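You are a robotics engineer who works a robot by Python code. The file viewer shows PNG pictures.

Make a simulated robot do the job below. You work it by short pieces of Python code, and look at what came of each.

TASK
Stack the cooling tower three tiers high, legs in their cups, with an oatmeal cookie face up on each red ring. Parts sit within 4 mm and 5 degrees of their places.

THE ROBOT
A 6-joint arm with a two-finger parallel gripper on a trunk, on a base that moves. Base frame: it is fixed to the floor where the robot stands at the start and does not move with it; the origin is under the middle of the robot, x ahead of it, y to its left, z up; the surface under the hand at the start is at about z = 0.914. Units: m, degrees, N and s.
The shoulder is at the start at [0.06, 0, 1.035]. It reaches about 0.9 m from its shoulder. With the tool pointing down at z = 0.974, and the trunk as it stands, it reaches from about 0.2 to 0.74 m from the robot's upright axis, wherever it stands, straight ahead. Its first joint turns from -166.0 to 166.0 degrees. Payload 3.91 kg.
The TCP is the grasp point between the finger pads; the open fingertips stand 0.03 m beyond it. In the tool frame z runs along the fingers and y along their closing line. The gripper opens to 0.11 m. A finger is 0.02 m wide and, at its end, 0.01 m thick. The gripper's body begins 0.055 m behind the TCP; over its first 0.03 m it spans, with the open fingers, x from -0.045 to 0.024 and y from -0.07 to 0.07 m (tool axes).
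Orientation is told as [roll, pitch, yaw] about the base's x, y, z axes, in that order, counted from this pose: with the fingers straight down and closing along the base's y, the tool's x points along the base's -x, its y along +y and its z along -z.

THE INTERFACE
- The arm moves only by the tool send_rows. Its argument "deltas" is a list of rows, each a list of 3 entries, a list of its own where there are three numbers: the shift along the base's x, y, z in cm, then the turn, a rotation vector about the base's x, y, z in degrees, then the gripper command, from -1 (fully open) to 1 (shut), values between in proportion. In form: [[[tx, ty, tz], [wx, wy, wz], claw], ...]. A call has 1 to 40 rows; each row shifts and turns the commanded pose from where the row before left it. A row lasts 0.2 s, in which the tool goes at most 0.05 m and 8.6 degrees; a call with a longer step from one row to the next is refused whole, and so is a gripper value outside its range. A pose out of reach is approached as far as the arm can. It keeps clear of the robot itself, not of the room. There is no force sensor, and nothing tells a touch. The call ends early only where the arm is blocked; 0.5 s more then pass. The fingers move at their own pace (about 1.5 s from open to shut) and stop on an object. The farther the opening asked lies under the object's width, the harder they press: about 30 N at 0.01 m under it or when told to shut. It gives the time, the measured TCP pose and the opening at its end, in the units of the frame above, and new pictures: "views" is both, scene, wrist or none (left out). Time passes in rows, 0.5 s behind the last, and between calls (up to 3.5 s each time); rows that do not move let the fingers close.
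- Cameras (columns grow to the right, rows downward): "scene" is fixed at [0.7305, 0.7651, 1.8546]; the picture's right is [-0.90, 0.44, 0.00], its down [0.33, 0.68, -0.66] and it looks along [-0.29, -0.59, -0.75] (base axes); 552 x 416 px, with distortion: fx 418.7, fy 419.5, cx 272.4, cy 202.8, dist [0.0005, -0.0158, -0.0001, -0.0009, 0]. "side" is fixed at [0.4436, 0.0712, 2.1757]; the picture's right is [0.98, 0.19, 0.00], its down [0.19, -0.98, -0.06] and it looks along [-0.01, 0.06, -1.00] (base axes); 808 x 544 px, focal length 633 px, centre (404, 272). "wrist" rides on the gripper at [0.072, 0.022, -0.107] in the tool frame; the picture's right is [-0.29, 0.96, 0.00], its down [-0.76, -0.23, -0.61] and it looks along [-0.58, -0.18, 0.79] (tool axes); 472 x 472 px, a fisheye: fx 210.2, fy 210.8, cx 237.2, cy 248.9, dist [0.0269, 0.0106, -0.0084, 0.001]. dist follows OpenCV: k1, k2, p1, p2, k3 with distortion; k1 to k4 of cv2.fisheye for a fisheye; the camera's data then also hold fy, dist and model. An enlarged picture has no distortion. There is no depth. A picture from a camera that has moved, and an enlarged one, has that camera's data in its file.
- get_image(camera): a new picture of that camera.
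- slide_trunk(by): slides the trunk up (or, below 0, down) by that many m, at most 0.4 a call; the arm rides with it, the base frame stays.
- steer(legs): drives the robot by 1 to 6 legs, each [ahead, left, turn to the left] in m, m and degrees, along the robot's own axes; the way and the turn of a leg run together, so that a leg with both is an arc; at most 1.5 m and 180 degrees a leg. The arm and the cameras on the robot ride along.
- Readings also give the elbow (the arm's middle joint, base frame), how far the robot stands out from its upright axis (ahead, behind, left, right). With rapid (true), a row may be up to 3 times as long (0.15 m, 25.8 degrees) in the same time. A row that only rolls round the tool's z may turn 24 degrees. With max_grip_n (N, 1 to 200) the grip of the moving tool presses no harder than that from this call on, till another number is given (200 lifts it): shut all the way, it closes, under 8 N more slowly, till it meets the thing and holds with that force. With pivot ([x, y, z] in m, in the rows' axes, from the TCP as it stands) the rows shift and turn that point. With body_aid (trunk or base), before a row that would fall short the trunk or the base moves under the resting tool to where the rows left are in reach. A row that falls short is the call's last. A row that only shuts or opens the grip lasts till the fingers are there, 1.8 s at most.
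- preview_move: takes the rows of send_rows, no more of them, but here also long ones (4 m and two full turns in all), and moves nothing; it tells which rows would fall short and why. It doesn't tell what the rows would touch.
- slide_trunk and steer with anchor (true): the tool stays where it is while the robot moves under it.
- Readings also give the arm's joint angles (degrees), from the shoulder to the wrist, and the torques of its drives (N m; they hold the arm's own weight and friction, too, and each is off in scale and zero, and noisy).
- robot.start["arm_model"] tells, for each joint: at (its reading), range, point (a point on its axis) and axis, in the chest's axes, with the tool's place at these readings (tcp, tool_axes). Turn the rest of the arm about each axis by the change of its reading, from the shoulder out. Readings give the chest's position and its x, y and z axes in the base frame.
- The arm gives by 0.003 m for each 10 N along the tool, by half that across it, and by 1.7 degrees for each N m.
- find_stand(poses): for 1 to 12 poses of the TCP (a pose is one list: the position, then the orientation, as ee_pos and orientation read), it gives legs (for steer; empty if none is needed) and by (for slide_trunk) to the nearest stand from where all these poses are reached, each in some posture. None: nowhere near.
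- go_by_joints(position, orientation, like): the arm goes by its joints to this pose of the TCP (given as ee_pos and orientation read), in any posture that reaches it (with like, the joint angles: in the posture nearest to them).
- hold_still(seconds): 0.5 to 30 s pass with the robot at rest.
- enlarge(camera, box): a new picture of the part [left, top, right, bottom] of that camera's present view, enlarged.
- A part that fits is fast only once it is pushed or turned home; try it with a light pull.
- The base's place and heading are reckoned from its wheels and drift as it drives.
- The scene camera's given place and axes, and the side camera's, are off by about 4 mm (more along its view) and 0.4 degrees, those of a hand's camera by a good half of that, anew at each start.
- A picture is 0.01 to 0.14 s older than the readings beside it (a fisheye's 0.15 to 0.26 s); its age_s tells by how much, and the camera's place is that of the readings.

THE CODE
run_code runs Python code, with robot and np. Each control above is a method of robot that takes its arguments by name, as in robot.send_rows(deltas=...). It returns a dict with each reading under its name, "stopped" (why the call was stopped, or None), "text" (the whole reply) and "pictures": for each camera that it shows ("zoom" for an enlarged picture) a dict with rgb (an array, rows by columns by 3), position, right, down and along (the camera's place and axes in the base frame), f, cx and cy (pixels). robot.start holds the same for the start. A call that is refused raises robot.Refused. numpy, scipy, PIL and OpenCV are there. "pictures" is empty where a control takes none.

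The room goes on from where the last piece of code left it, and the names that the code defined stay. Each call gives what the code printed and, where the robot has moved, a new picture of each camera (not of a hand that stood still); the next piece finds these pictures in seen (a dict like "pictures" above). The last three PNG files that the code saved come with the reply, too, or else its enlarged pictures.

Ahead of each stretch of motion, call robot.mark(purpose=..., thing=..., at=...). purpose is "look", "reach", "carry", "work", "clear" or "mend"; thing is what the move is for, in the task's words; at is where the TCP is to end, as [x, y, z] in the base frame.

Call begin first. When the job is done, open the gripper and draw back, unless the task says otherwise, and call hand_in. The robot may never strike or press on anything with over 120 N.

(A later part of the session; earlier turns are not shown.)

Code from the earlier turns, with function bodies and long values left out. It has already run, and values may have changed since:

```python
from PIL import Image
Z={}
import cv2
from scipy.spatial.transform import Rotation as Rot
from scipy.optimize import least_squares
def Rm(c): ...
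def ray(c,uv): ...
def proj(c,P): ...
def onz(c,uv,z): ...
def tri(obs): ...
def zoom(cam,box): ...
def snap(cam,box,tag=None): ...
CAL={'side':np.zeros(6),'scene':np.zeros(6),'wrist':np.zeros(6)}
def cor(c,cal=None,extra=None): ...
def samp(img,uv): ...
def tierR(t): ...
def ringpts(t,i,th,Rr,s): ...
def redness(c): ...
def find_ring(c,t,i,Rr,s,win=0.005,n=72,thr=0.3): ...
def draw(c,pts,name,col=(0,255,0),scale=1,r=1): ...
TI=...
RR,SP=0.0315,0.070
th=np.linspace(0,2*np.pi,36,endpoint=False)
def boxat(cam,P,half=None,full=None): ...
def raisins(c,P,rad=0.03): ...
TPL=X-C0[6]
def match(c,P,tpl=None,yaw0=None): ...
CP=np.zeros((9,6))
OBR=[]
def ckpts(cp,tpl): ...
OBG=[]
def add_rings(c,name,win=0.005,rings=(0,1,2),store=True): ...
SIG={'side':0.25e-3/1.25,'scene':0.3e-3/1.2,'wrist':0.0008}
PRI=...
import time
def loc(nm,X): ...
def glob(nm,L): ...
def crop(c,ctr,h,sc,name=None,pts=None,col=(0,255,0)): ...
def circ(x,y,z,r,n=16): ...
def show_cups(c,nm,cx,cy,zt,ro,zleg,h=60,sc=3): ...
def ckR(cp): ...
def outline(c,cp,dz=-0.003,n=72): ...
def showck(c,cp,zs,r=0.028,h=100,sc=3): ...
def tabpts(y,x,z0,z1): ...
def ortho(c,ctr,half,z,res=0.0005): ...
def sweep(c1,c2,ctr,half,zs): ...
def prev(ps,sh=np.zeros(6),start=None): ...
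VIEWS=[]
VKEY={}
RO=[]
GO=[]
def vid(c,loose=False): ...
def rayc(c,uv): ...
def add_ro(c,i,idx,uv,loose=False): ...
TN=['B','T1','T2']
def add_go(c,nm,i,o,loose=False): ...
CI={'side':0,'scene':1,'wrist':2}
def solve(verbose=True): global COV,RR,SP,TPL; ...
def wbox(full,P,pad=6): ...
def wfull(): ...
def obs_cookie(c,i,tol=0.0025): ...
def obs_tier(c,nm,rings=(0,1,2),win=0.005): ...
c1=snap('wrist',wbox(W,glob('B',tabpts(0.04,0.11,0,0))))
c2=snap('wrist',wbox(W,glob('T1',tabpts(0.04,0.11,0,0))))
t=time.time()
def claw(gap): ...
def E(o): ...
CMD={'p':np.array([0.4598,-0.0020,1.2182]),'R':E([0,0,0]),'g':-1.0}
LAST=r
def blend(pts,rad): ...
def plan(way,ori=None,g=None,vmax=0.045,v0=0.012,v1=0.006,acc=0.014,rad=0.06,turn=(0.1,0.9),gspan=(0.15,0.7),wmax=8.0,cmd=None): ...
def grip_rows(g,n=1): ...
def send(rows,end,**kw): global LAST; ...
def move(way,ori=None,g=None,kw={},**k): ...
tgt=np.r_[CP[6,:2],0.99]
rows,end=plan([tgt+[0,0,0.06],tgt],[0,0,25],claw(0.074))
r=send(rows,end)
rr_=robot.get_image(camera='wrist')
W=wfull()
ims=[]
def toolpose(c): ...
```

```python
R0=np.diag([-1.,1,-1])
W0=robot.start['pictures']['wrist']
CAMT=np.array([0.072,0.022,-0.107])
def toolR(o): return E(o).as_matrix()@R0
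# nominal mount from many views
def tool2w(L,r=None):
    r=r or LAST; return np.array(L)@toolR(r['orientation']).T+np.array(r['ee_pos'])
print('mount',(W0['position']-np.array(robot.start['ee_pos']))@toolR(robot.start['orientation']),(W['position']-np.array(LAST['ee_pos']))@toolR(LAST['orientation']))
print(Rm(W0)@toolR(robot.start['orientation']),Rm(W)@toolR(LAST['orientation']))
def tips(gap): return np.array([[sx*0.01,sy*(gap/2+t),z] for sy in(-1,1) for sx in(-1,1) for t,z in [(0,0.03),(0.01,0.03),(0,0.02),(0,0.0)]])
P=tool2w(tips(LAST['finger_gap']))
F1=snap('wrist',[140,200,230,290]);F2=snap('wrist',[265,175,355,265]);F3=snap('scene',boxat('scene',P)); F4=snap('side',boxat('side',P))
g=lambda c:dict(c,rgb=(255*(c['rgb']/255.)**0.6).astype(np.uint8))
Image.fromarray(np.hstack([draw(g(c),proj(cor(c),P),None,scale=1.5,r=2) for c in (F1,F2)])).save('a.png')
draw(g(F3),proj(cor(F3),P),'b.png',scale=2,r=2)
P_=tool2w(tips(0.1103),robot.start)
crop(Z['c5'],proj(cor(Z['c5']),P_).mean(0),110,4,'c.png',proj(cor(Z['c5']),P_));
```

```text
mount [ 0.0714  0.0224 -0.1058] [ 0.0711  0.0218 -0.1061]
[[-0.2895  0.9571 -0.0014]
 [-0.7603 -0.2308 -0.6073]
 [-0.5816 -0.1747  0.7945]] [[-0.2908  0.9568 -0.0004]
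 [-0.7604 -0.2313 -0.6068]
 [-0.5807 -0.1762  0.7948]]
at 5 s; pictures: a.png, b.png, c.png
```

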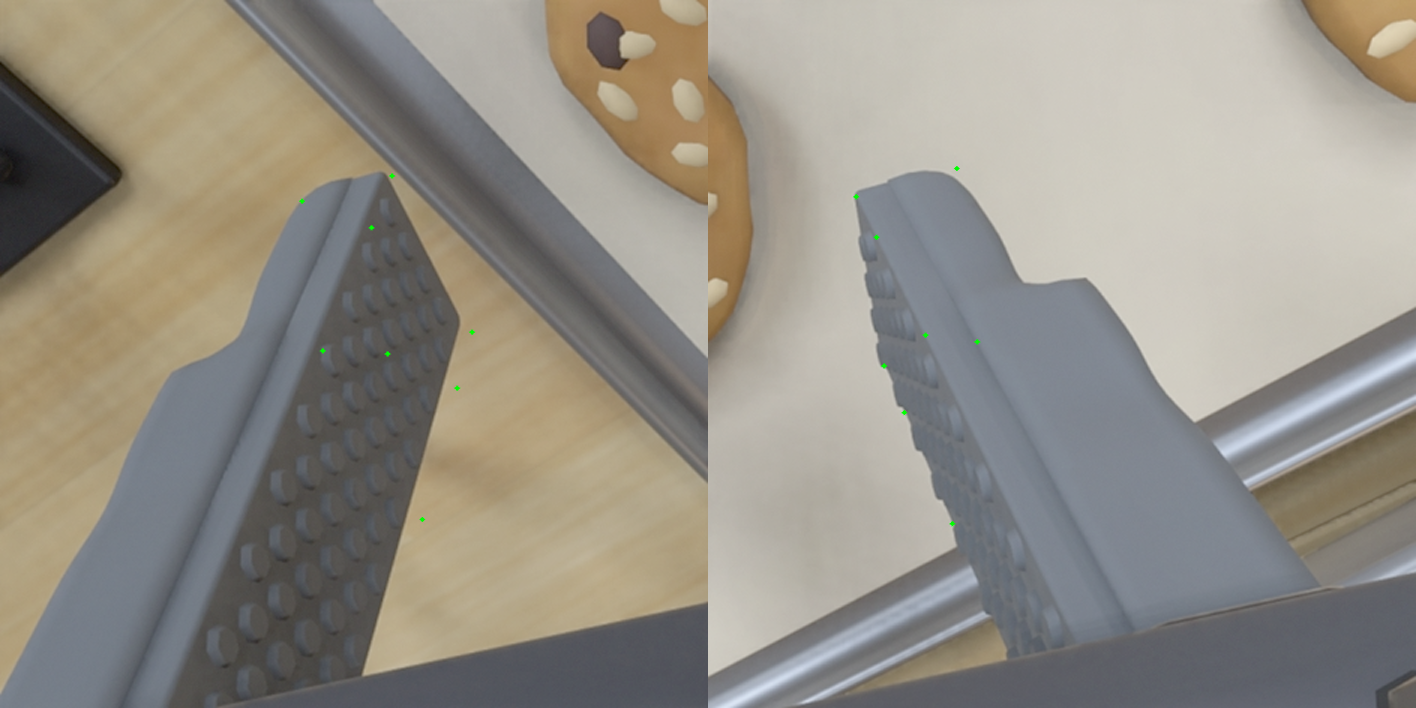

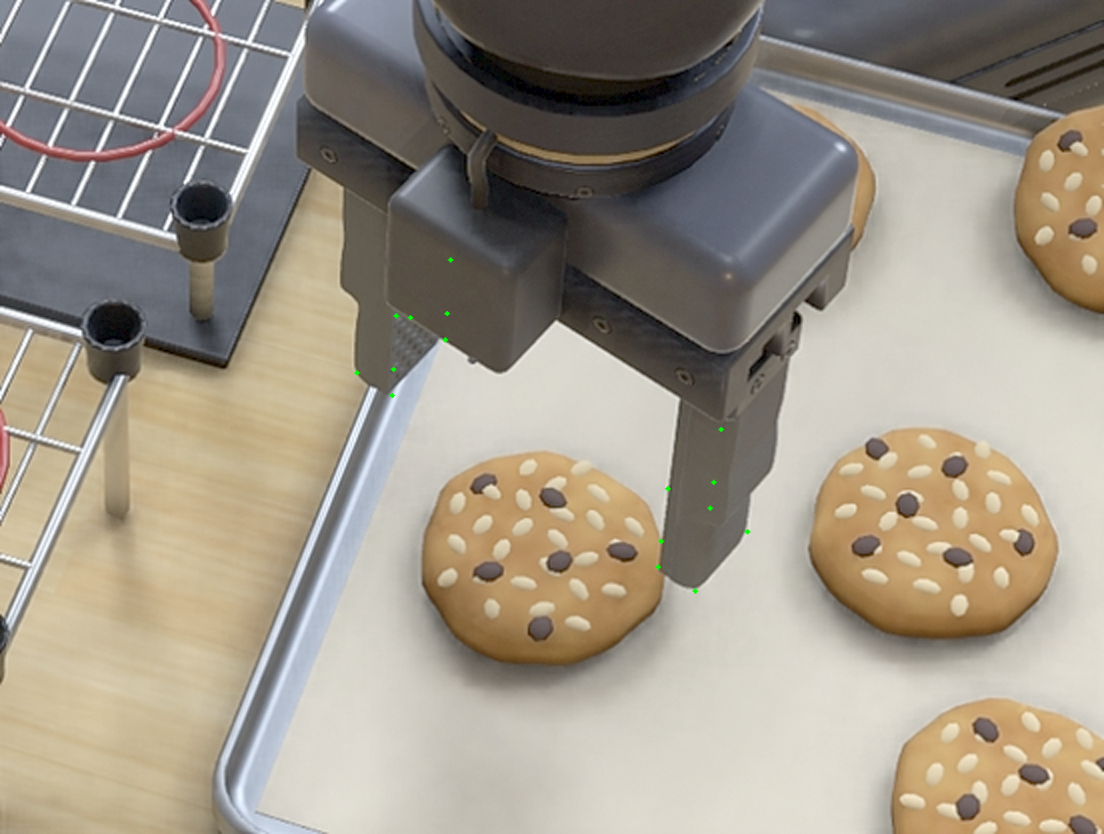

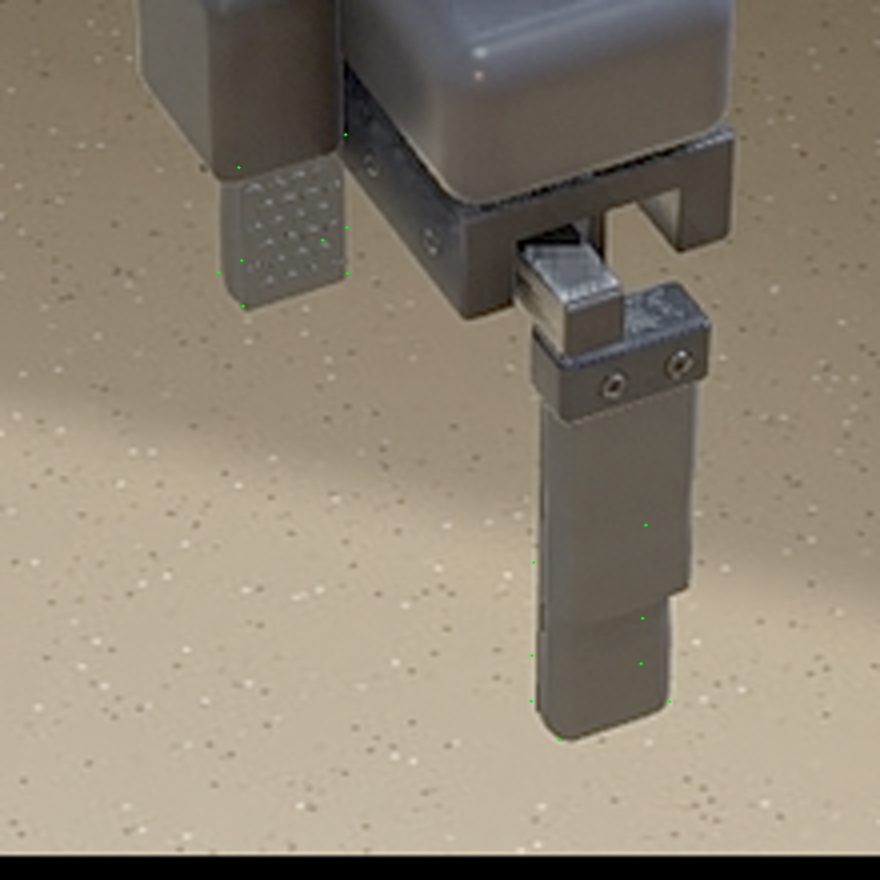

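```python
MR=np.mean([Rm(W0)@toolR(robot.start['orientation']),Rm(W)@toolR(LAST['orientation'])],0); u_,_,v_=np.linalg.svd(MR); MR=u_@v_
MT=np.array([0.0717,0.0222,-0.1065])
def tool_from_cam(c):
    u,_,vt=np.linalg.svd(Rm(c)); Rt=(u@vt).T@MR; return np.array(c['position'])-Rt@MT,Rt
print(tool_from_cam(W)[0],tool_from_cam(W0)[0])
FO=[] # (view of camera, wrist view for the tool pose, sx, sy, gap, ray)
def add_fo(c,wc,sx,sy,gap,uv): FO.append([vid(c),vid(dict(wc,cam='wrist')),sx,sy,gap,*rayc(c,uv)[0]])
add_fo(F1,W,1,-1,0.0735,np.array([384,170])/1.5); add_fo(F1,W,-1,-1,0.0735,np.array([461,322])/1.5); add_fo(F2,W,1,1,0.0735,np.array([147,191])/1.5)
add_fo(Z['wB'],W0,1,-1,0.1103,[46.5,375]); add_fo(Z['wB'],W0,-1,-1,0.1103,[81.5,433]); add_fo(c2,c2,1,1,0.1103,[158.5,263])
add_fo(F3,W,-1,-1,0.0735,np.array([389,395])/2); add_fo(F3,W,-1,1,0.0735,np.array([662,573])/2)
ctr=proj(cor(Z['c5']),P_).mean(0); o_=np.array([int(ctr[0]-110),int(ctr[1]-110)])
for sx,sy,uv in [(-1,-1,(246,311)),(1,-1,(346,278)),(-1,1,(537,710))]: add_fo(Z['c5'],W0,sx,sy,0.1103,np.array(uv)/4+o_)
FP=np.array([0.01,0.0005]); TABLE_SD=0.01
import inspect
def solve(verbose=True):
    global TPL,RR,SP,COV
    ro=np.array(RO); go=np.array(GO); fo=np.array(FO); nv=len(VIEWS)
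    ci=np.array([CI[v['cam']] for v in VIEWS]); VP=np.array([v['p'] for v in VIEWS]); VR=np.array([v['R'] for v in VIEWS])
    sg=np.array([SIG[v['cam']] for v in VIEWS])
    vs=np.array([[1e-6]*6 if v['cam']!='wrist' else ([.0015,.0015,.0005,.0012,.0012,.003] if v['loose'] else [.0005]*3+[.0012]*3) for v in VIEWS])
    x0=np.r_[CAL['side'],CAL['scene'],CAL['wrist'],CP.ravel(),TPL.ravel(),TI['B'][:4],TI['T1'][:4],TI['T2'][:4],RR,SP,FP,np.array([v['d'] for v in VIEWS]).ravel()]
    T0=TPL.copy(); rv,rc,rk=ro[:,:3].astype(int).T; gv,gt,gi=go[:,:3].astype(int).T; fv,fw=fo[:,:2].astype(int).T; pri=np.array([PRI[k] for k in CI])
    def res(x):
        cal=x[:18].reshape(3,6); cp=x[18:72].reshape(9,6); tpl=x[72:90].reshape(6,3); ti=x[90:102].reshape(3,4); rr,sp,fa,fb=x[102:106]; vd=x[106:].reshape(-1,6)
        VR2=VR@Rot.from_rotvec(vd[:,3:]).as_matrix().transpose(0,2,1); VP2=VP+vd[:,:3]
        P=VP2+np.einsum('vi,vij->vj',cal[ci,:3],VR2)
        R=np.einsum('vji,vjk->vik',Rot.from_rotvec(cal[ci,3:]).as_matrix(),VR2)
        Rc=Rot.from_rotvec(np.c_[cp[:,4:],np.zeros(9)]).as_matrix()@Rot.from_rotvec(np.c_[np.zeros((9,2)),cp[:,3]]).as_matrix()
        X=np.einsum('nij,nj->ni',Rc[rc],tpl[rk])+cp[rc,:3]; q=np.einsum('nij,nj->ni',R[rv],X-P[rv]); dist=np.linalg.norm(q,axis=1)
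        r=[((q/dist[:,None]-ro[:,3:])/np.hypot(sg[rv],0.00025/dist)[:,None]).ravel()]
        lx=(gi-1)*sp+rr*np.cos(go[:,3]); ly=rr*np.sin(go[:,3]); c_,s_=np.cos(ti[gt,3]),np.sin(ti[gt,3])
        X=ti[gt,:3]+np.c_[lx*c_-ly*s_,lx*s_+ly*c_,0*lx]; q=np.einsum('nij,nj->ni',R[gv],X-P[gv]); dist=np.linalg.norm(q,axis=1)
        r.append((q*go[:,4:]).sum(1)/dist/np.hypot(sg[gv],0.0002/dist)*0.5)
        L=np.c_[fo[:,2]*fa,fo[:,3]*(fo[:,4]/2+fb),np.full(len(fo),0.03)]-MT
        X=VP2[fw]+np.einsum('nji,nj->ni',VR2[fw],L@MR.T); q=np.einsum('nij,nj->ni',R[fv],X-P[fv]); dist=np.linalg.norm(q,axis=1)
        r.append(((q/dist[:,None]-fo[:,5:])*dist[:,None]/np.where(ci[fv]==2,0.0003,0.0005)[:,None]).ravel())
        r.append([(fa-0.01)/0.0005,(fb-0.0004)/0.0005,(cp[0,2]-0.011-0.914)/TABLE_SD])
        r.append((cal/pri).ravel()); r.append((vd/vs).ravel())
        fl=[0,1,2,3,4,5,6,8]
        r.append(cp[fl,4:].ravel()/0.003); r.append((cp[[1,2,3],2]-cp[0,2])/0.0002); r.append((cp[[5,6,8],2]-cp[4,2])/0.0002)
        r.append([(ti[1,2]-ti[2,2])/0.0002,(ti[1,2]-cp[0,2]-0.05)/0.0006])
        r.append((tpl-T0).mean(0)/1e-5); r.append([(np.cross(T0,tpl)[:,2].sum())/1e-6]); r.append((tpl-T0).ravel()/0.003)
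        return np.concatenate(r)
    n1=len(ro)*3+len(go); nobs=n1+3*len(fo)
    def loss(z):
        o=np.array([z,np.ones_like(z),np.zeros_like(z)]); t=1+z[:nobs]; o[0,:nobs]=2*(t**.5-1); o[1,:nobs]=t**-.5; o[2,:nobs]=-.5*t**-1.5; return o
    s=least_squares(res,x0,loss=loss,x_scale=0.001,max_nfev=30); x=s.x
    for k in CI: CAL[k]=x[6*CI[k]:6*CI[k]+6].copy()
    CP[:]=x[18:72].reshape(9,6); TPL=x[72:90].reshape(6,3).copy(); RR,SP=x[102:104]; FP[:]=x[104:106]
    for j,k in enumerate(TN): TI[k]=x[90+4*j:94+4*j].copy()
    for v,d in zip(VIEWS,x[106:].reshape(-1,6)): v['d']=d.copy()
    COV=np.linalg.pinv(s.jac.T@s.jac); sd=np.sqrt(np.diag(COV))
    if verbose:
        print('cost',round(s.cost,1),len(s.fun),'finger res',np.round(np.linalg.norm(s.fun[n1:nobs].reshape(-1,3),axis=1),1),FP)
        for k in CAL: print(k,CAL[k][:3]*1000,np.degrees(CAL[k][3:]))
        print(np.c_[CP[:,:3],np.degrees(CP[:,3:])]); print('sd cookie6',sd[54:57]*1000,'B',sd[90:93]*1000,np.degrees(sd[93]))
        for k in TI: print(k,TI[k][:3],np.degrees(TI[k][3]))
        print('RR,SP',RR,SP)
        for v in VIEWS:
            if v['cam']=='wrist': print(' view',v['p'],np.round(v['d'][:3]*1000,2),np.round(np.degrees(v['d'][3:]),2))
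solve()
```

```text
[0.3806 0.2328 0.9891] [0.3911 0.0772 1.2178]
cost 97.7 2451 finger res [0.4 1.  0.8 0.7 0.8 2.3 0.6 1.4 0.4 0.2 0.2] [0.0097 0.0007]
side [ 0.7268 -0.0729 -2.7637] [ 0.1696  0.0541 -0.1619]
scene [  0.1526  -2.8132 -13.4653] [ 0.4258 -0.0089  0.2537]
wrist [-0.982   0.7166  1.8463] [ 0.2756 -0.0684  0.0235]
[[  0.0425   0.517    0.924  138.9136  -0.0013  -0.0059]
 [  0.0866   0.4402   0.924   19.5826  -0.0023   0.0049]
 [  0.1626   0.3987   0.924   79.1459  -0.005   -0.0083]
 [  0.109    0.3163   0.9241 286.9015   0.0045   0.0054]
 [  0.3203   0.3405   0.928  116.318   -0.0036  -0.0273]
 [  0.297    0.269    0.928  213.9888   0.0008   0.0026]
 [  0.3815   0.2344   0.9279   0.0746   0.0363  -0.0239]
 [  0.2073   0.212    0.9324   1.1967  -6.4678   7.0686]
 [  0.2825   0.1641   0.928   27.4936   0.0084  -0.0061]]
sd cookie6 [0.5065 0.4944 0.6493] B [0.5083 0.5089 0.6192] 0.1164917275610544
B [0.467  0.0227 0.946 ] -45.61615958135776
T1 [0.5708 0.1244 0.9742] -45.61336242500277
T2 [ 0.7752 -0.1114  0.9743] -87.20350051229723
RR,SP 0.030829110866905266 0.0700760871216428
 view [0.3193 0.0995 1.3242] [-0.34 -0.71  0.06] [-0.04 -0.    0.03]
 view [0.388  0.0208 1.3244] [-0.11  0.19 -0.26] [0.01 0.02 0.  ]
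 view [0.3062 0.223  1.0956] [ 0.14 -0.11  0.12] [ 0.02  0.02 -0.  ]
at 5 s; pictures: none, as the robot has not moved
```

```python
def here():
    global W
    W=wfull(); p,Rt=tool_from_cam(W); return (p+np.array(LAST['ee_pos']))/2,Rt
def sync():
    p,Rt=here(); print('true-cmd mm',np.round((p-CMD['p'])*1000,1),'ori err',np.round((Rot.from_matrix(Rt@R0)*CMD['R'].inv()).as_rotvec(degrees=True),2)); CMD['p']=p.copy(); return p
sync()
tgt=np.r_[CP[6,:2],0.949]
robot.mark(purpose='reach',thing='oatmeal cookie 1',at=list(map(float,tgt)))
rows,end=plan([tgt],v1=0.004,v0=0.008,acc=0.008)
end['g']=1.0
r=send(rows+grip_rows(1.0),end,max_grip_n=6); print(r['text'])
print(here()[0])
F3=snap('scene',boxat('scene',tgt)); F1=snap('wrist',[160,160,320,320])
```

```text
true-cmd mm [-1.9 -1.4 -0.7] ori err [-0.12 -0.03 -0.14]
rows 5 t 7.8 pos [0.3819, 0.2352, 0.9501] ori [-0.2, 0.0, 25.0] gap 0.055 err mm [0.4 0.8 1.1] stopped None chest z 1.0353
t: 7.8
ee_pos: [0.3819, 0.2352, 0.9501]
orientation: [-0.2, 0.0, 25.0]
finger_gap: 0.055
joint angles: [-51.0, 27.7, 0.0, 97.0, -0.1, 55.3, 26.2]
joint torques: [-0.23, -11.73, -0.22, -6.07, -0.05, -0.14, 0.0]
elbow: [0.2182, 0.0339, 1.3728]
joints allow a turn about the tool's z of: [140.0, -190.0]
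trunk travel left (down, up): [-0.475, 0.115]
robot x, y, heading: [0.07, -0.0793, -0.0]
stands out: [0.37, 0.296, 0.374, 0.296]
chest position: [0.0696, -0.0771, 1.0353]
chest axes: [[1.0, 0.0004, -0.0002], [-0.0004, 1.0, -0.0011], [0.0002, 0.0011, 1.0]]
[0.3824 0.2348 0.9503]
at 8 s; pictures: scene, wrist, side, 102_zoom.png, 103_zoom.png
```

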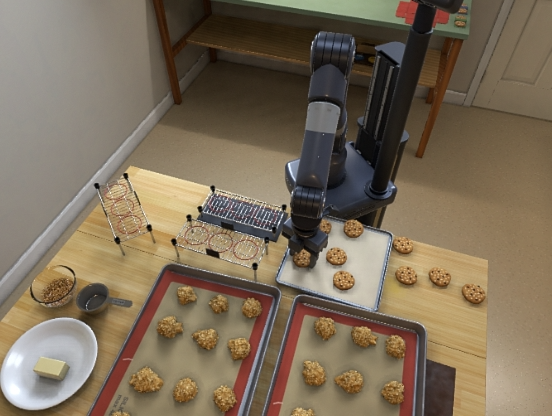

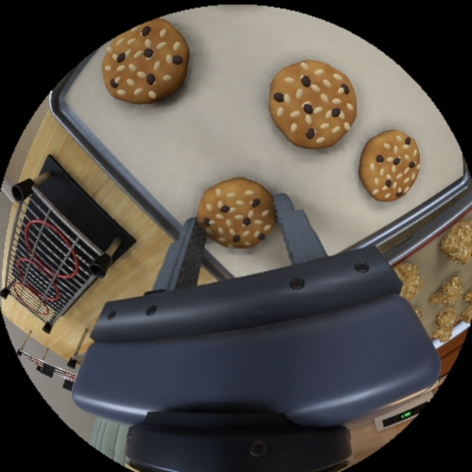

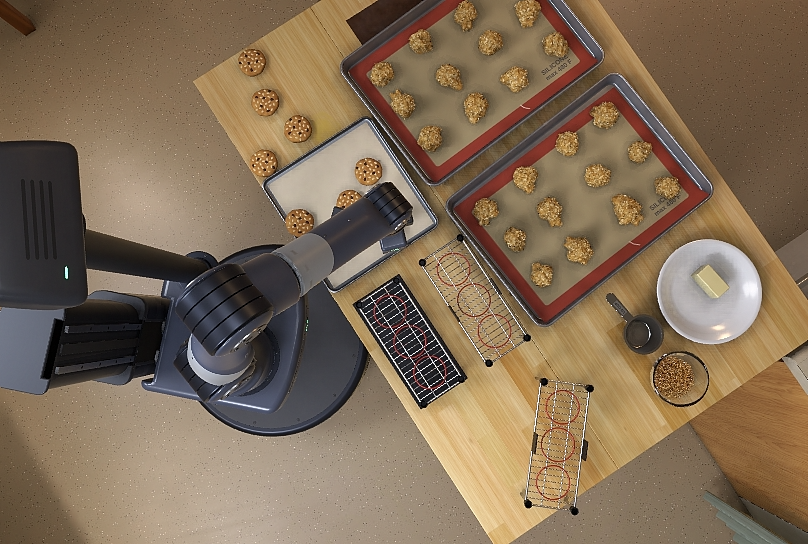

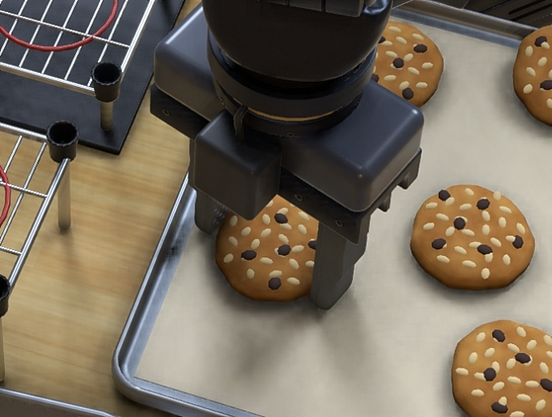

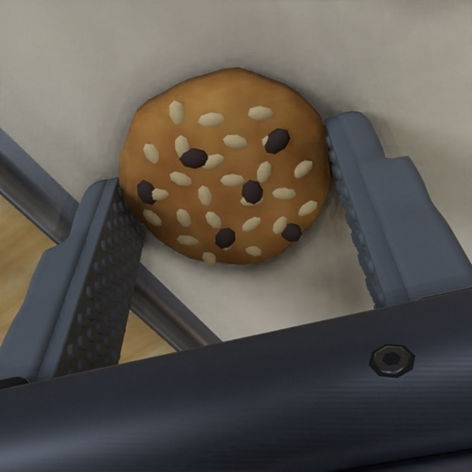

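```python
CTR=np.array([-0.0002,-0.0002,0.]) # cookie centre in the raisin template
def fit_cookie(c,cp0,flat=True,zsd=0.001,tsd=0.03,rad=0.033):
    c=dict(c); c['rs']=raisins(c,cp0[:3],rad)
    if len(c['rs'])<3: return None
    e,yaw,o,idx,d=match(c,cp0[:3],yaw0=cp0[3] if np.isfinite(cp0[3]) else None); ok=d<0.003; cc=cor(c); dd=ray(cc,c['rs'][ok])
    def res(x):
        P=ckpts(x,TPL)[idx[ok]]-cc['position']; n=np.linalg.norm(P,axis=1,keepdims=True)
        return np.r_[((P-dd*n)/0.0003).ravel(),(x[2]-cp0[2])/zsd,(x[4:]-cp0[4:])/tsd]
    s=least_squares(res,np.r_[o,cp0[2],yaw,cp0[4:]],loss='soft_l1',x_scale=0.001); return s.x,int(ok.sum()),s.cost
def held_set(cp):
    # the cookie's pose in the tool frame
    p,Rt=tool_from_cam(W); return {'p':(cp[:3]-p)@Rt,'R':Rt.T@ckR(cp)}
def cp_of(P,R):
    n=R[:,2]; ax=np.cross([0,0,1],n); s=np.linalg.norm(ax); rv=ax/max(s,1e-12)*np.arctan2(s,n[2]); R2=Rot.from_rotvec(rv).as_matrix().T@R
    return np.r_[P,np.arctan2(R2[1,0],R2[0,0]),rv[:2]]
def held_now(H):
    p,Rt=tool_from_cam(W); return cp_of(p+Rt@H['p'],Rt@H['R'])
for i in (8,5,4): print(i,obs_cookie(W,i))
cp,n,cost=fit_cookie(F1,CP[6]); print(cp[:3],np.degrees(cp[3:]),n,cost); H=held_set(cp); print(H['p'])
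sync()
def ringc(nm,i): return glob(nm,[(i-1)*SP,0,0])
def tcp_for(H,ring,ori,up):
    Rt=toolR(ori); return ring+[0,0,0.001+0.011+up]-Rt@H['p']
tgt=tcp_for(H,ringc('B',2),[0,0,0],0.02); print(tgt)
robot.mark(purpose='carry',thing='oatmeal cookie 1 to the far red ring of the bottom tier',at=list(map(float,tgt-[0,0,0.02])))
p=CMD['p']
r=move([[p[0],p[1],1.055],[tgt[0],tgt[1],1.055],tgt],[0,0,0],v0=0.008,turn=(0.15,0.85))
p,Rt=here(); print(p)
F1=snap('wrist',[160,160,320,320]); print(fit_cookie(F1,held_now(H)),held_now(H))
```

```text
8 (6, array([-0.4, -1.1]))
5 (6, array([-0.4, -0.4]))
4 (5, array([-0.2,  0.3]))
[0.3819 0.2329 0.9284] [-0.2018 -0.2281 -0.3034] 5 0.29585746449369954
[ 0.0016 -0.0007  0.0222]
true-cmd mm [0.9 0.4 1.3] ori err [-0.32 -0.08 -0.13]
[ 0.5176 -0.0267  1.0002]
rows 12 t 10.7 pos [0.5189, -0.0263, 0.9999] ori [0.1, 0.0, 0.0] gap 0.055 err mm [ 1.3  0.4 -0.3] stopped None chest z 1.0352
[ 0.5188 -0.0262  1.0001]
(array([ 0.517 , -0.0268,  0.9783, -0.4352, -0.0061,  0.0009]), 5, np.float64(0.19706991179051503)) [ 0.5171 -0.0268  0.9781 -0.4374 -0.002  -0.0044]
at 11 s; pictures: scene, wrist, side, 108_zoom.png
```

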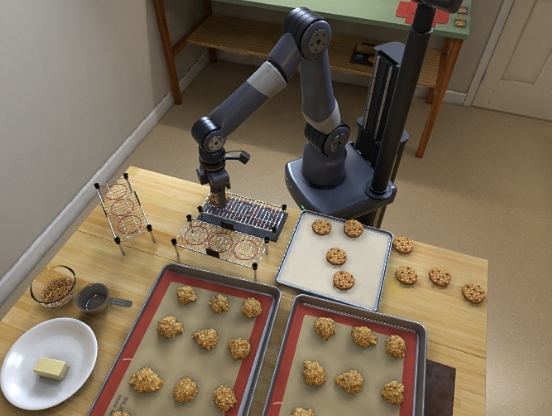

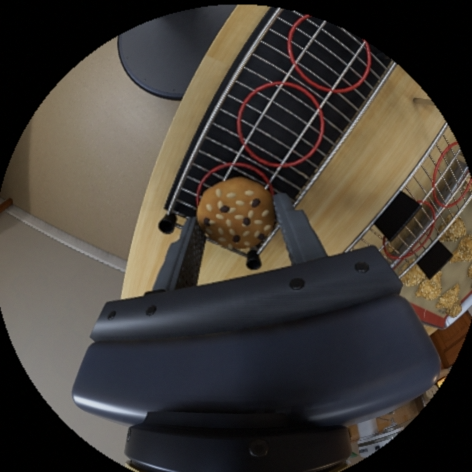

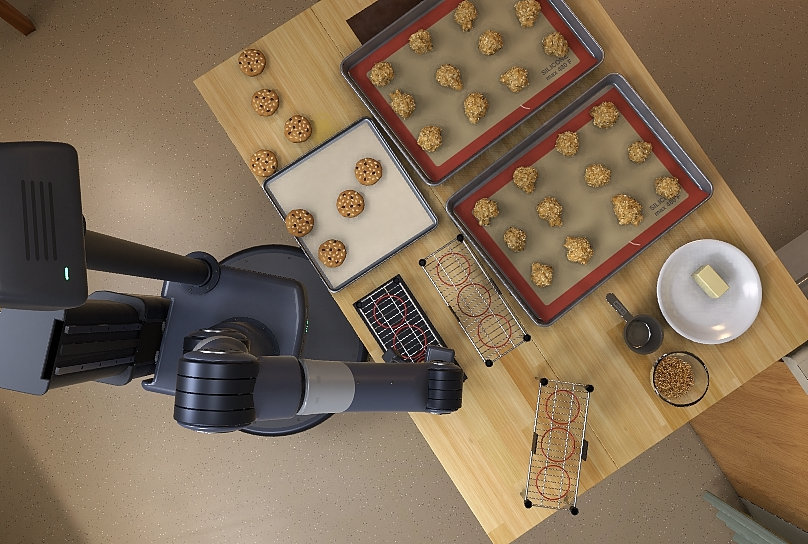

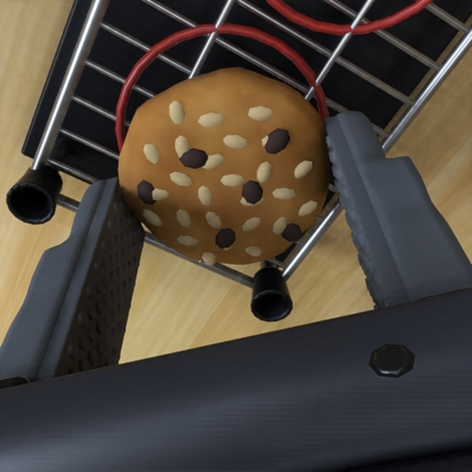

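```python
c=snap('wrist',wbox(W,ringpts(TI['B'],1,th,RR,SP))); print(obs_tier(c,'B',(1,)),obs_tier(W,'B',(0,1)),obs_tier(F1,'B',(2,),0.003))
solve()
print('this view',VIEWS[vid(W)]['d'][:3]*1000)
sync()
tgt=tcp_for(H,ringc('B',2)-VIEWS[vid(W)]['d'][:3],[0,0,0],0.0); print(tgt)
rows,end=plan([tgt],v1=0.003,v0=0.006,acc=0.006); end['g']=claw(0.066)
r=send(rows+grip_rows(1.0)+grip_rows(claw(0.066)),end); print(r['joint torques'])
p,Rt=here(); print(p)
F1=snap('wrist',[160,160,320,320]); cp,n,cost=fit_cookie(F1,held_now(H)); print(loc('B',cp[:3])*1000,np.degrees(cp[3:]),n,cost)
```

```text
[72] [55, 72] [36]
cost 123.0 2749 finger res [0.4 0.9 0.7 0.7 0.8 2.4 0.7 1.3 0.4 0.2 0.2] [0.0097 0.0007]
side [ 0.5976 -0.0417 -1.3506] [ 0.1611  0.0513 -0.1656]
scene [  0.2094  -2.9842 -11.8604] [ 0.438  -0.0117  0.2515]
wrist [-0.9444  0.6361  2.0498] [ 0.264  -0.0794  0.0069]
[[  0.0429   0.5161   0.9245 138.9215  -0.0013  -0.0045]
 [  0.087    0.4394   0.9245  19.5839  -0.0032   0.0041]
 [  0.1629   0.398    0.9245  79.1506  -0.004   -0.0085]
 [  0.1093   0.3157   0.9245 286.8993   0.0044   0.0065]
 [  0.3203   0.3399   0.9284 116.2836  -0.004   -0.0249]
 [  0.297    0.2686   0.9284 214.0196   0.0027   0.0053]
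 [  0.3814   0.234    0.9284   0.0857   0.0352  -0.0249]
 [  0.2075   0.2116   0.9329   1.2092  -6.5349   7.0531]
 [  0.2826   0.1638   0.9285  27.5768   0.0091  -0.0001]]
sd cookie6 [0.4054 0.3757 0.5107] B [0.3625 0.3511 0.4798] 0.09404819409952941
B [0.4668 0.0226 0.9465] -45.61649729804234
T1 [0.5705 0.1242 0.9746] -45.609004701407855
T2 [ 0.7745 -0.1112  0.9747] -87.1996975617819
RR,SP 0.030788769898573733 0.06996296073591914
 view [0.3193 0.0995 1.3242] [-0.39 -0.83  0.17] [-0.03  0.    0.03]
 view [0.388  0.0208 1.3244] [-0.22  0.19 -0.15] [ 0.02  0.03 -0.  ]
 view [0.3062 0.223  1.0956] [ 0.09 -0.45  0.53] [ 0.01  0.02 -0.01]
 view [0.3084 0.2249 1.057 ] [ 0.16  0.21 -0.28] [ 0.01 -0.01 -0.01]
 view [ 0.4469 -0.0037  1.1067] [ 0.01  0.15 -0.34] [-0.01 -0.    0.01]
this view [ 0.0072  0.1464 -0.3404]
true-cmd mm [ 1.2  0.5 -0.1] ori err [-0.11 -0.01  0.02]
[ 0.5173 -0.0268  0.981 ]
rows 5 t 12.0 pos [0.5173, -0.0275, 0.981] ori [0.0, 0.1, 0.0] gap 0.066 err mm [-0.  -0.7 -0. ] stopped None chest z 1.0352
[-0.01, -12.26, 0.17, -6.18, -0.02, -0.05, -0.01]
[ 0.5172 -0.0273  0.9807]
[69.5982 -0.6419 11.6691] [-25.068   -0.09     0.0728] 5 0.03059944103939194
at 12 s; pictures: scene, wrist, side, 110_zoom.png, 114_zoom.png
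```

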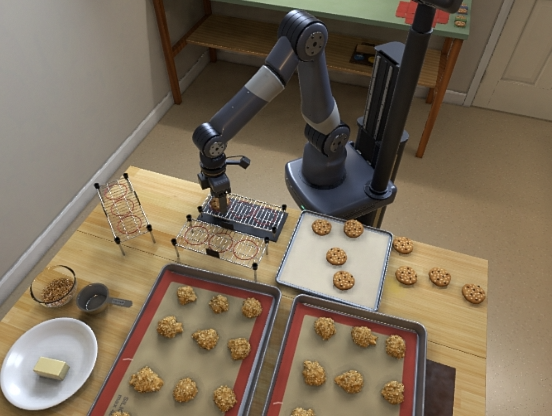

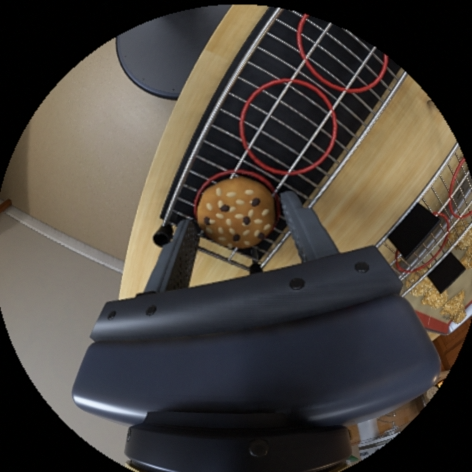

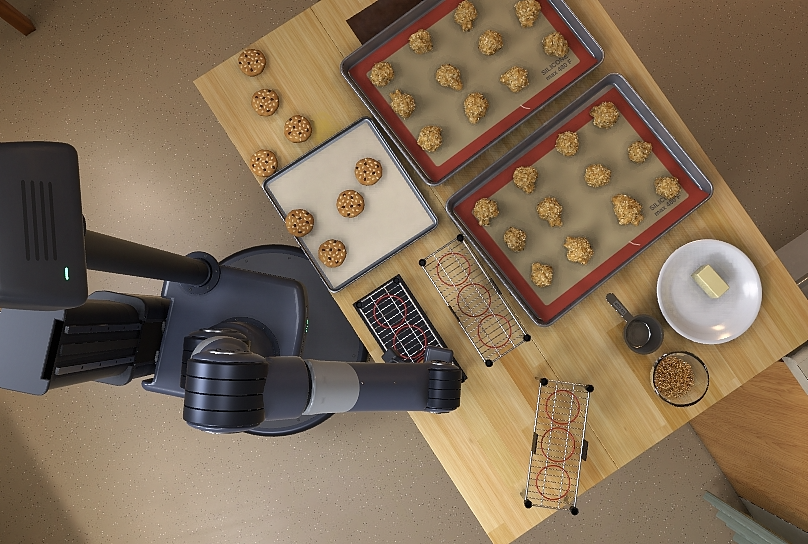

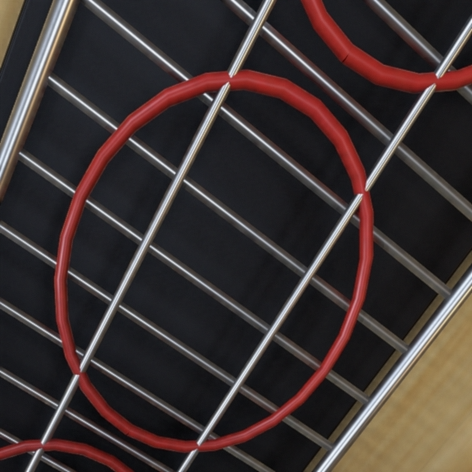

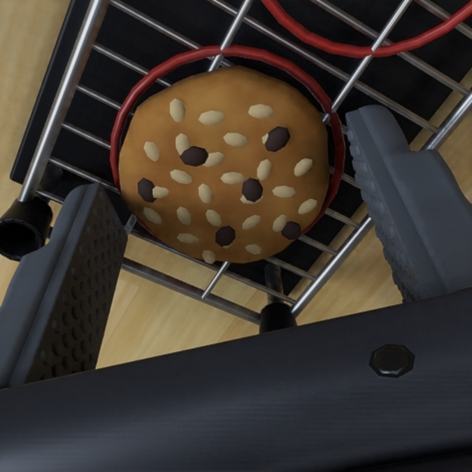

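```python
PSI={8:30,5:30,4:30,7:45,3:-45,2:35,1:35,0:35}
def foot(P,psi,gap):
    out=[]
    for sy in (-1,1):
        L=[[x,sy*(gap/2+t),0] for x,t in [(-.01,0),(.01,0),(.01,.01),(-.01,.01)]]
        out.append(np.array(L)@toolR([0,0,psi]).T+P)
    return out
S=snap('side',[215,35,445,305]); im=np.ascontiguousarray(cv2.resize(S['rgb'],None,fx=1.6,fy=1.6))
for i,psi in PSI.items():
    for f in foot(CP[i,:3]-[0,0,0.008],psi,0.07): cv2.polylines(im,[np.round(proj(cor(S),f)*1.6).astype(np.int32)],True,(0,255,0),1)
Image.fromarray(im).save('a.png')
def pick(i,n,psi,ztravel,dz=0.0208,gap=0.07):
    global H,F1
    p=sync(); tgt=np.r_[CP[i,:2],CP[i,2]+dz]
    robot.mark(purpose='clear',thing='hand out of the tower',at=[float(p[0]),float(p[1]),float(ztravel)])
    rows,end=plan([[p[0],p[1],ztravel],[tgt[0],tgt[1],ztravel],tgt],[0,0,psi],claw(gap),v0=0.008,v1=0.003,turn=(0.18,0.8),gspan=(0.25,0.4),rad=0.05)
    end['g']=1.0
    robot.mark(purpose='reach',thing='oatmeal cookie %d'%n,at=list(map(float,tgt)))
    r=send(rows+grip_rows(claw(gap))+grip_rows(1.0),end,max_grip_n=6)
    p,Rt=here(); F1=snap('wrist',[160,160,320,320]); cp,k,cost=fit_cookie(F1,CP[i]); H=held_set(cp)
    print('here',p,'cookie',cp[:3],np.degrees(cp[3:]),k,round(cost,2),'in hand',H['p']*1000,'torques',r['joint torques'])
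```

```text
at 12 s; pictures: a.png
```

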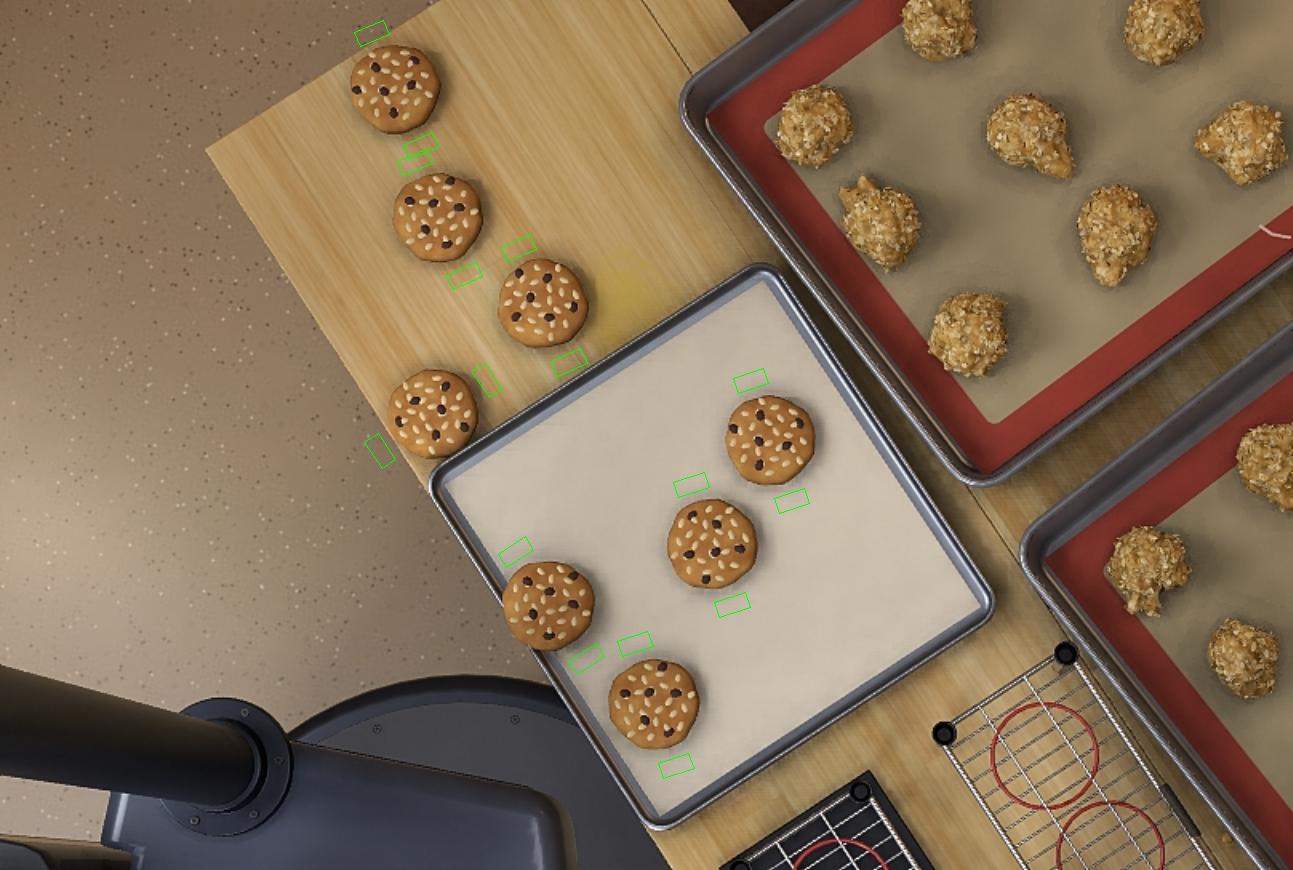

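```python
PSI[2]=-5
def pick(i,n,psi,ztravel,dz=0.0208,gap=0.07,via=[]):
    global H,F1
    p=sync(); tgt=np.r_[CP[i,:2],CP[i,2]+dz]
    rows,end=plan([[p[0],p[1],ztravel]]+via+[[tgt[0],tgt[1],min(ztravel,1.04)],tgt],[0,0,psi],claw(gap),v0=0.008,v1=0.003,turn=(0.18,0.78),gspan=(0.25,0.4),rad=0.05)
    end['g']=1.0
    robot.mark(purpose='reach',thing='oatmeal cookie %d'%n,at=list(map(float,tgt)))
    r=send(rows+grip_rows(1.0),end,max_grip_n=6)
    p,Rt=here(); F1=snap('wrist',[160,160,320,320]); cp,k,cost=fit_cookie(F1,CP[i]); H=held_set(cp)
    print('here',p,'cookie',cp[:3],np.degrees(cp[3:]),k,round(cost,2),'in hand',H['p']*1000,'torques',r['joint torques'])
pick(8,2,30,1.03)
```

```text
true-cmd mm [-0.1 -0.4 -0.3] ori err [-0.11  0.12  0.02]
rows 13 t 16.4 pos [0.2825, 0.1647, 0.9468] ori [-0.2, 0.1, 29.9] gap 0.0541 err mm [-0.1  0.9 -2.5] stopped None chest z 1.0352
here [0.2831 0.1648 0.9482] cookie [0.2839 0.1642 0.9288] [26.954  -0.1208 -0.176 ] 5 0.36 in hand [ 0.2186 -0.6513 20.6938] torques [-0.6, -7.38, -0.07, -5.68, 0.09, -0.22, 0.0]
at 16 s; pictures: scene, wrist, side, 120_zoom.png
```

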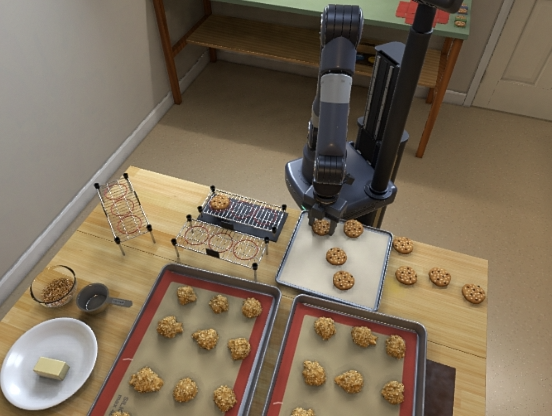

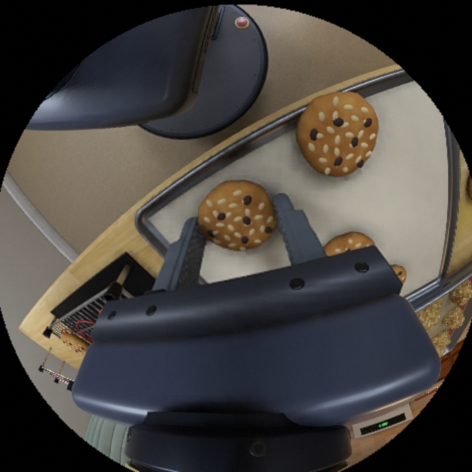

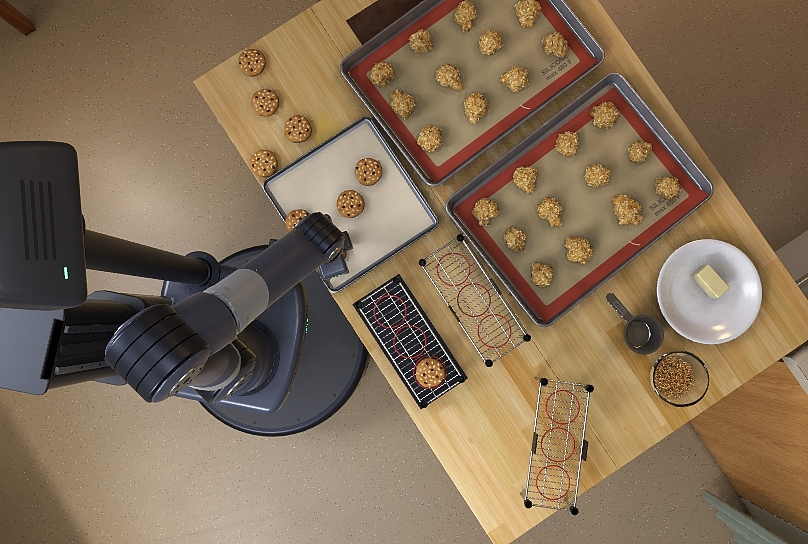

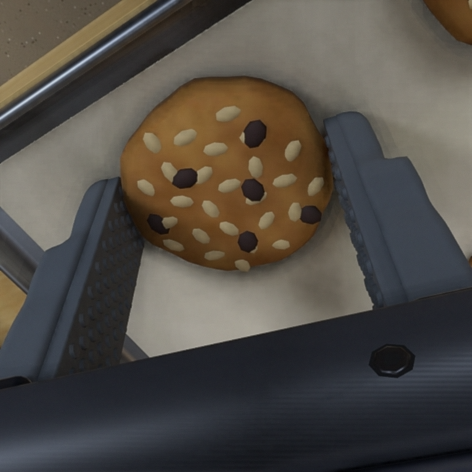

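```python
def here():
    global W
    W=wfull(); p,Rt=tool_from_cam(W); return 0.8*p+0.2*np.array(LAST['ee_pos']),Rt
def sync(gain=0.6):
    p,Rt=here(); print('true-cmd mm',np.round((p-CMD['p'])*1000,1),'ori err',np.round((Rot.from_matrix(Rt@R0)*CMD['R'].inv()).as_rotvec(degrees=True),2)); CMD['p']=CMD['p']+gain*(p-CMD['p']); return CMD['p'].copy()
print(obs_cookie(W,7))
def place(nm,i,n,psi,ztravel,what,off=(0,0,0),via=[],ori=None,gap=0.066,pre=[]):
    global F1
    ori=[0,0,psi] if ori is None else ori
    p=sync(); o=ori.as_euler('xyz',degrees=True) if isinstance(ori,Rot) else ori
    tgt=tcp_for(H,ringc(nm,i),o,0.0002)+off
    q=p if not pre else pre[-1]
    robot.mark(purpose='carry',thing='oatmeal cookie %d to %s'%(n,what),at=list(map(float,tgt)))
    rows,end=plan(pre+[[q[0],q[1],ztravel]]+via+[[tgt[0],tgt[1],ztravel],tgt],ori,v0=0.006,v1=0.0025,turn=(0.18,0.78),rad=0.045)
    r=send(rows,end)
    p,Rt=here(); F1=snap('wrist',[160,160,320,320]); cp,k,cost=fit_cookie(F1,held_now(H))
    e=loc(nm,cp[:3])-[(i-1)*SP,0,0]; print('before release: off mm',np.round(e*1000,1),'tilt',np.round(np.degrees(cp[4:]),1),k,round(cost,2),'slip',np.round((cp[:3]-held_now(H)[:3])*1000,1))
    if np.hypot(*e[:2])>0.0022 or e[2]>0.0145 or cost>5: print('NOT released'); return
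    release(nm,i,n,gap)
def release(nm,i,n,gap=0.066):
    global F1
    robot.mark(purpose='clear',thing='oatmeal cookie %d'%n,at=list(map(float,CMD['p'])))
    r=send(grip_rows(claw(gap)),{'g':claw(gap)})
    p,Rt=here(); F1=snap('wrist',[160,160,320,320]); c0=held_now(H); c0[4:]=0; cp,k,cost=fit_cookie(F1,c0)
    e=loc(nm,cp[:3])-[(i-1)*SP,0,0]; print('after release: off mm',np.round(e*1000,1),'tilt',np.round(np.degrees(cp[4:]),1),k,round(cost,2))
place('B',1,2,0,1.035,'the middle red ring of the bottom tier')
```

```text
(6, array([0.7, 0.5]))
true-cmd mm [ 1.   1.1 -0.3] ori err [-0.18  0.01 -0.04]
rows 11 t 18.8 pos [0.4672, 0.0228, 0.9782] ori [-0.1, 0.1, 0.0] gap 0.0546 err mm [ 0.2 -0.4 -1.2] stopped None chest z 1.0353
before release: off mm [ 0.9 -0.1 13. ] tilt [-0.5  0.3] 5 0.5 slip [-0.1  0.1  0.3]
rows 1 t 19.8 pos [0.4672, 0.0224, 0.9782] ori [-0.1, 0.1, 0.1] gap 0.066 err mm [ 0.2 -0.8 -1.2] stopped None chest z 1.0353
after release: off mm [ 0.7 -0.1 13. ] tilt [-0.1  0.3] 6 0.38
at 20 s; pictures: scene, wrist, side, 125_zoom.png, 128_zoom.png
```

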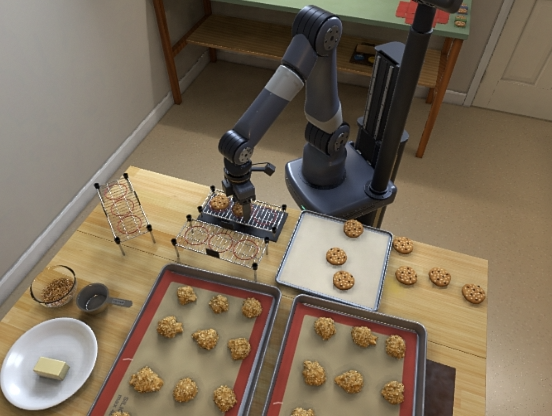

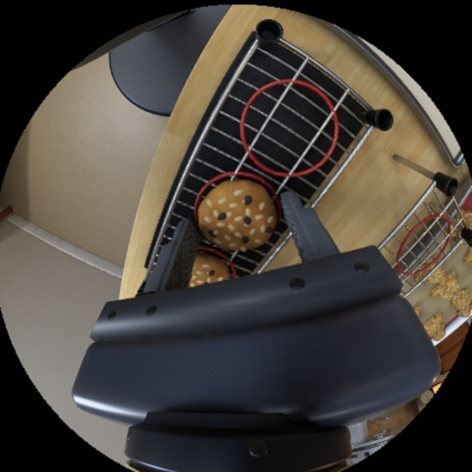

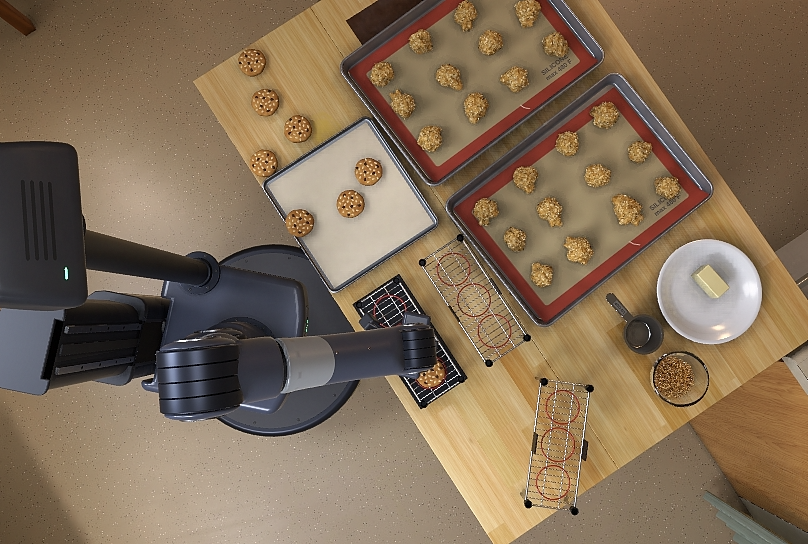

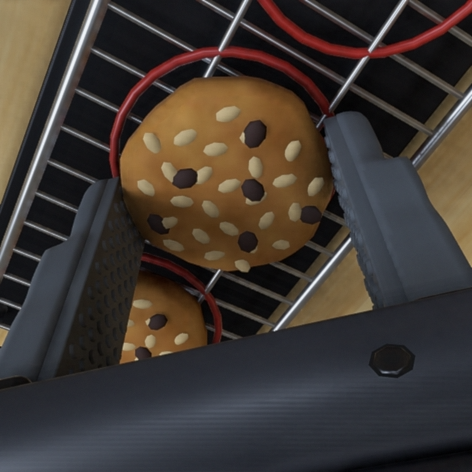

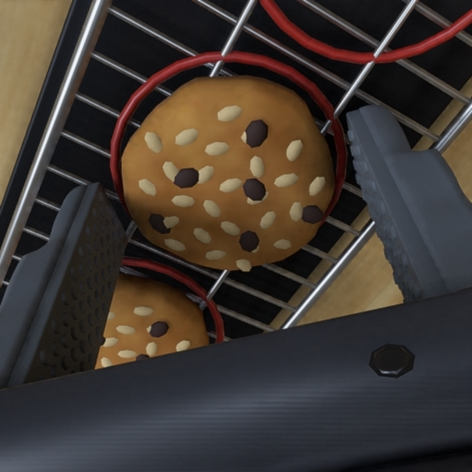

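```python
pick(5,3,30,1.03)
assert 0.052<LAST['finger_gap']<0.058 and np.abs(H['p'][:2]).max()<0.004
place('B',0,3,0,1.035,'the near red ring of the bottom tier')
```

```text
true-cmd mm [ 0.6 -0.9  0.1] ori err [-0.27  0.04 -0.1 ]
rows 13 t 24.3 pos [0.2956, 0.2678, 0.9496] ori [-0.1, 0.1, 29.9] gap 0.0554 err mm [-1.4 -0.8  0.4] stopped None chest z 1.0344
here [0.2959 0.2684 0.9499] cookie [0.2977 0.2695 0.9285] [213.8188  -0.0483  -0.0206] 6 0.1 in hand [-1.9864  0.0991 21.5289] torques [-0.12, -11.88, 0.03, -5.92, 0.03, -0.07, -0.02]
true-cmd mm [-1.1 -0.2  0.7] ori err [-0.22 -0.13 -0.28]
rows 11 t 27.1 pos [0.4159, 0.0723, 0.9794] ori [0.1, -0.2, 0.2] gap 0.0554 err mm [-0.  -0.2 -0.8] stopped None chest z 1.0354
before release: off mm [ 0.5 -0.3 11.5] tilt [-0.2  0.1] 6 0.11 slip [-0.   0.   0.1]
rows 1 t 27.7 pos [0.4158, 0.0724, 0.9789] ori [0.0, -0.2, 0.3] gap 0.066 err mm [-0.1 -0.1 -1.3] stopped None chest z 1.0353
after release: off mm [ 0.5 -0.  11.3] tilt [-0.1 -0.1] 6 0.18
at 28 s; pictures: scene, wrist, side, 133_zoom.png, 137_zoom.png, 140_zoom.png
```

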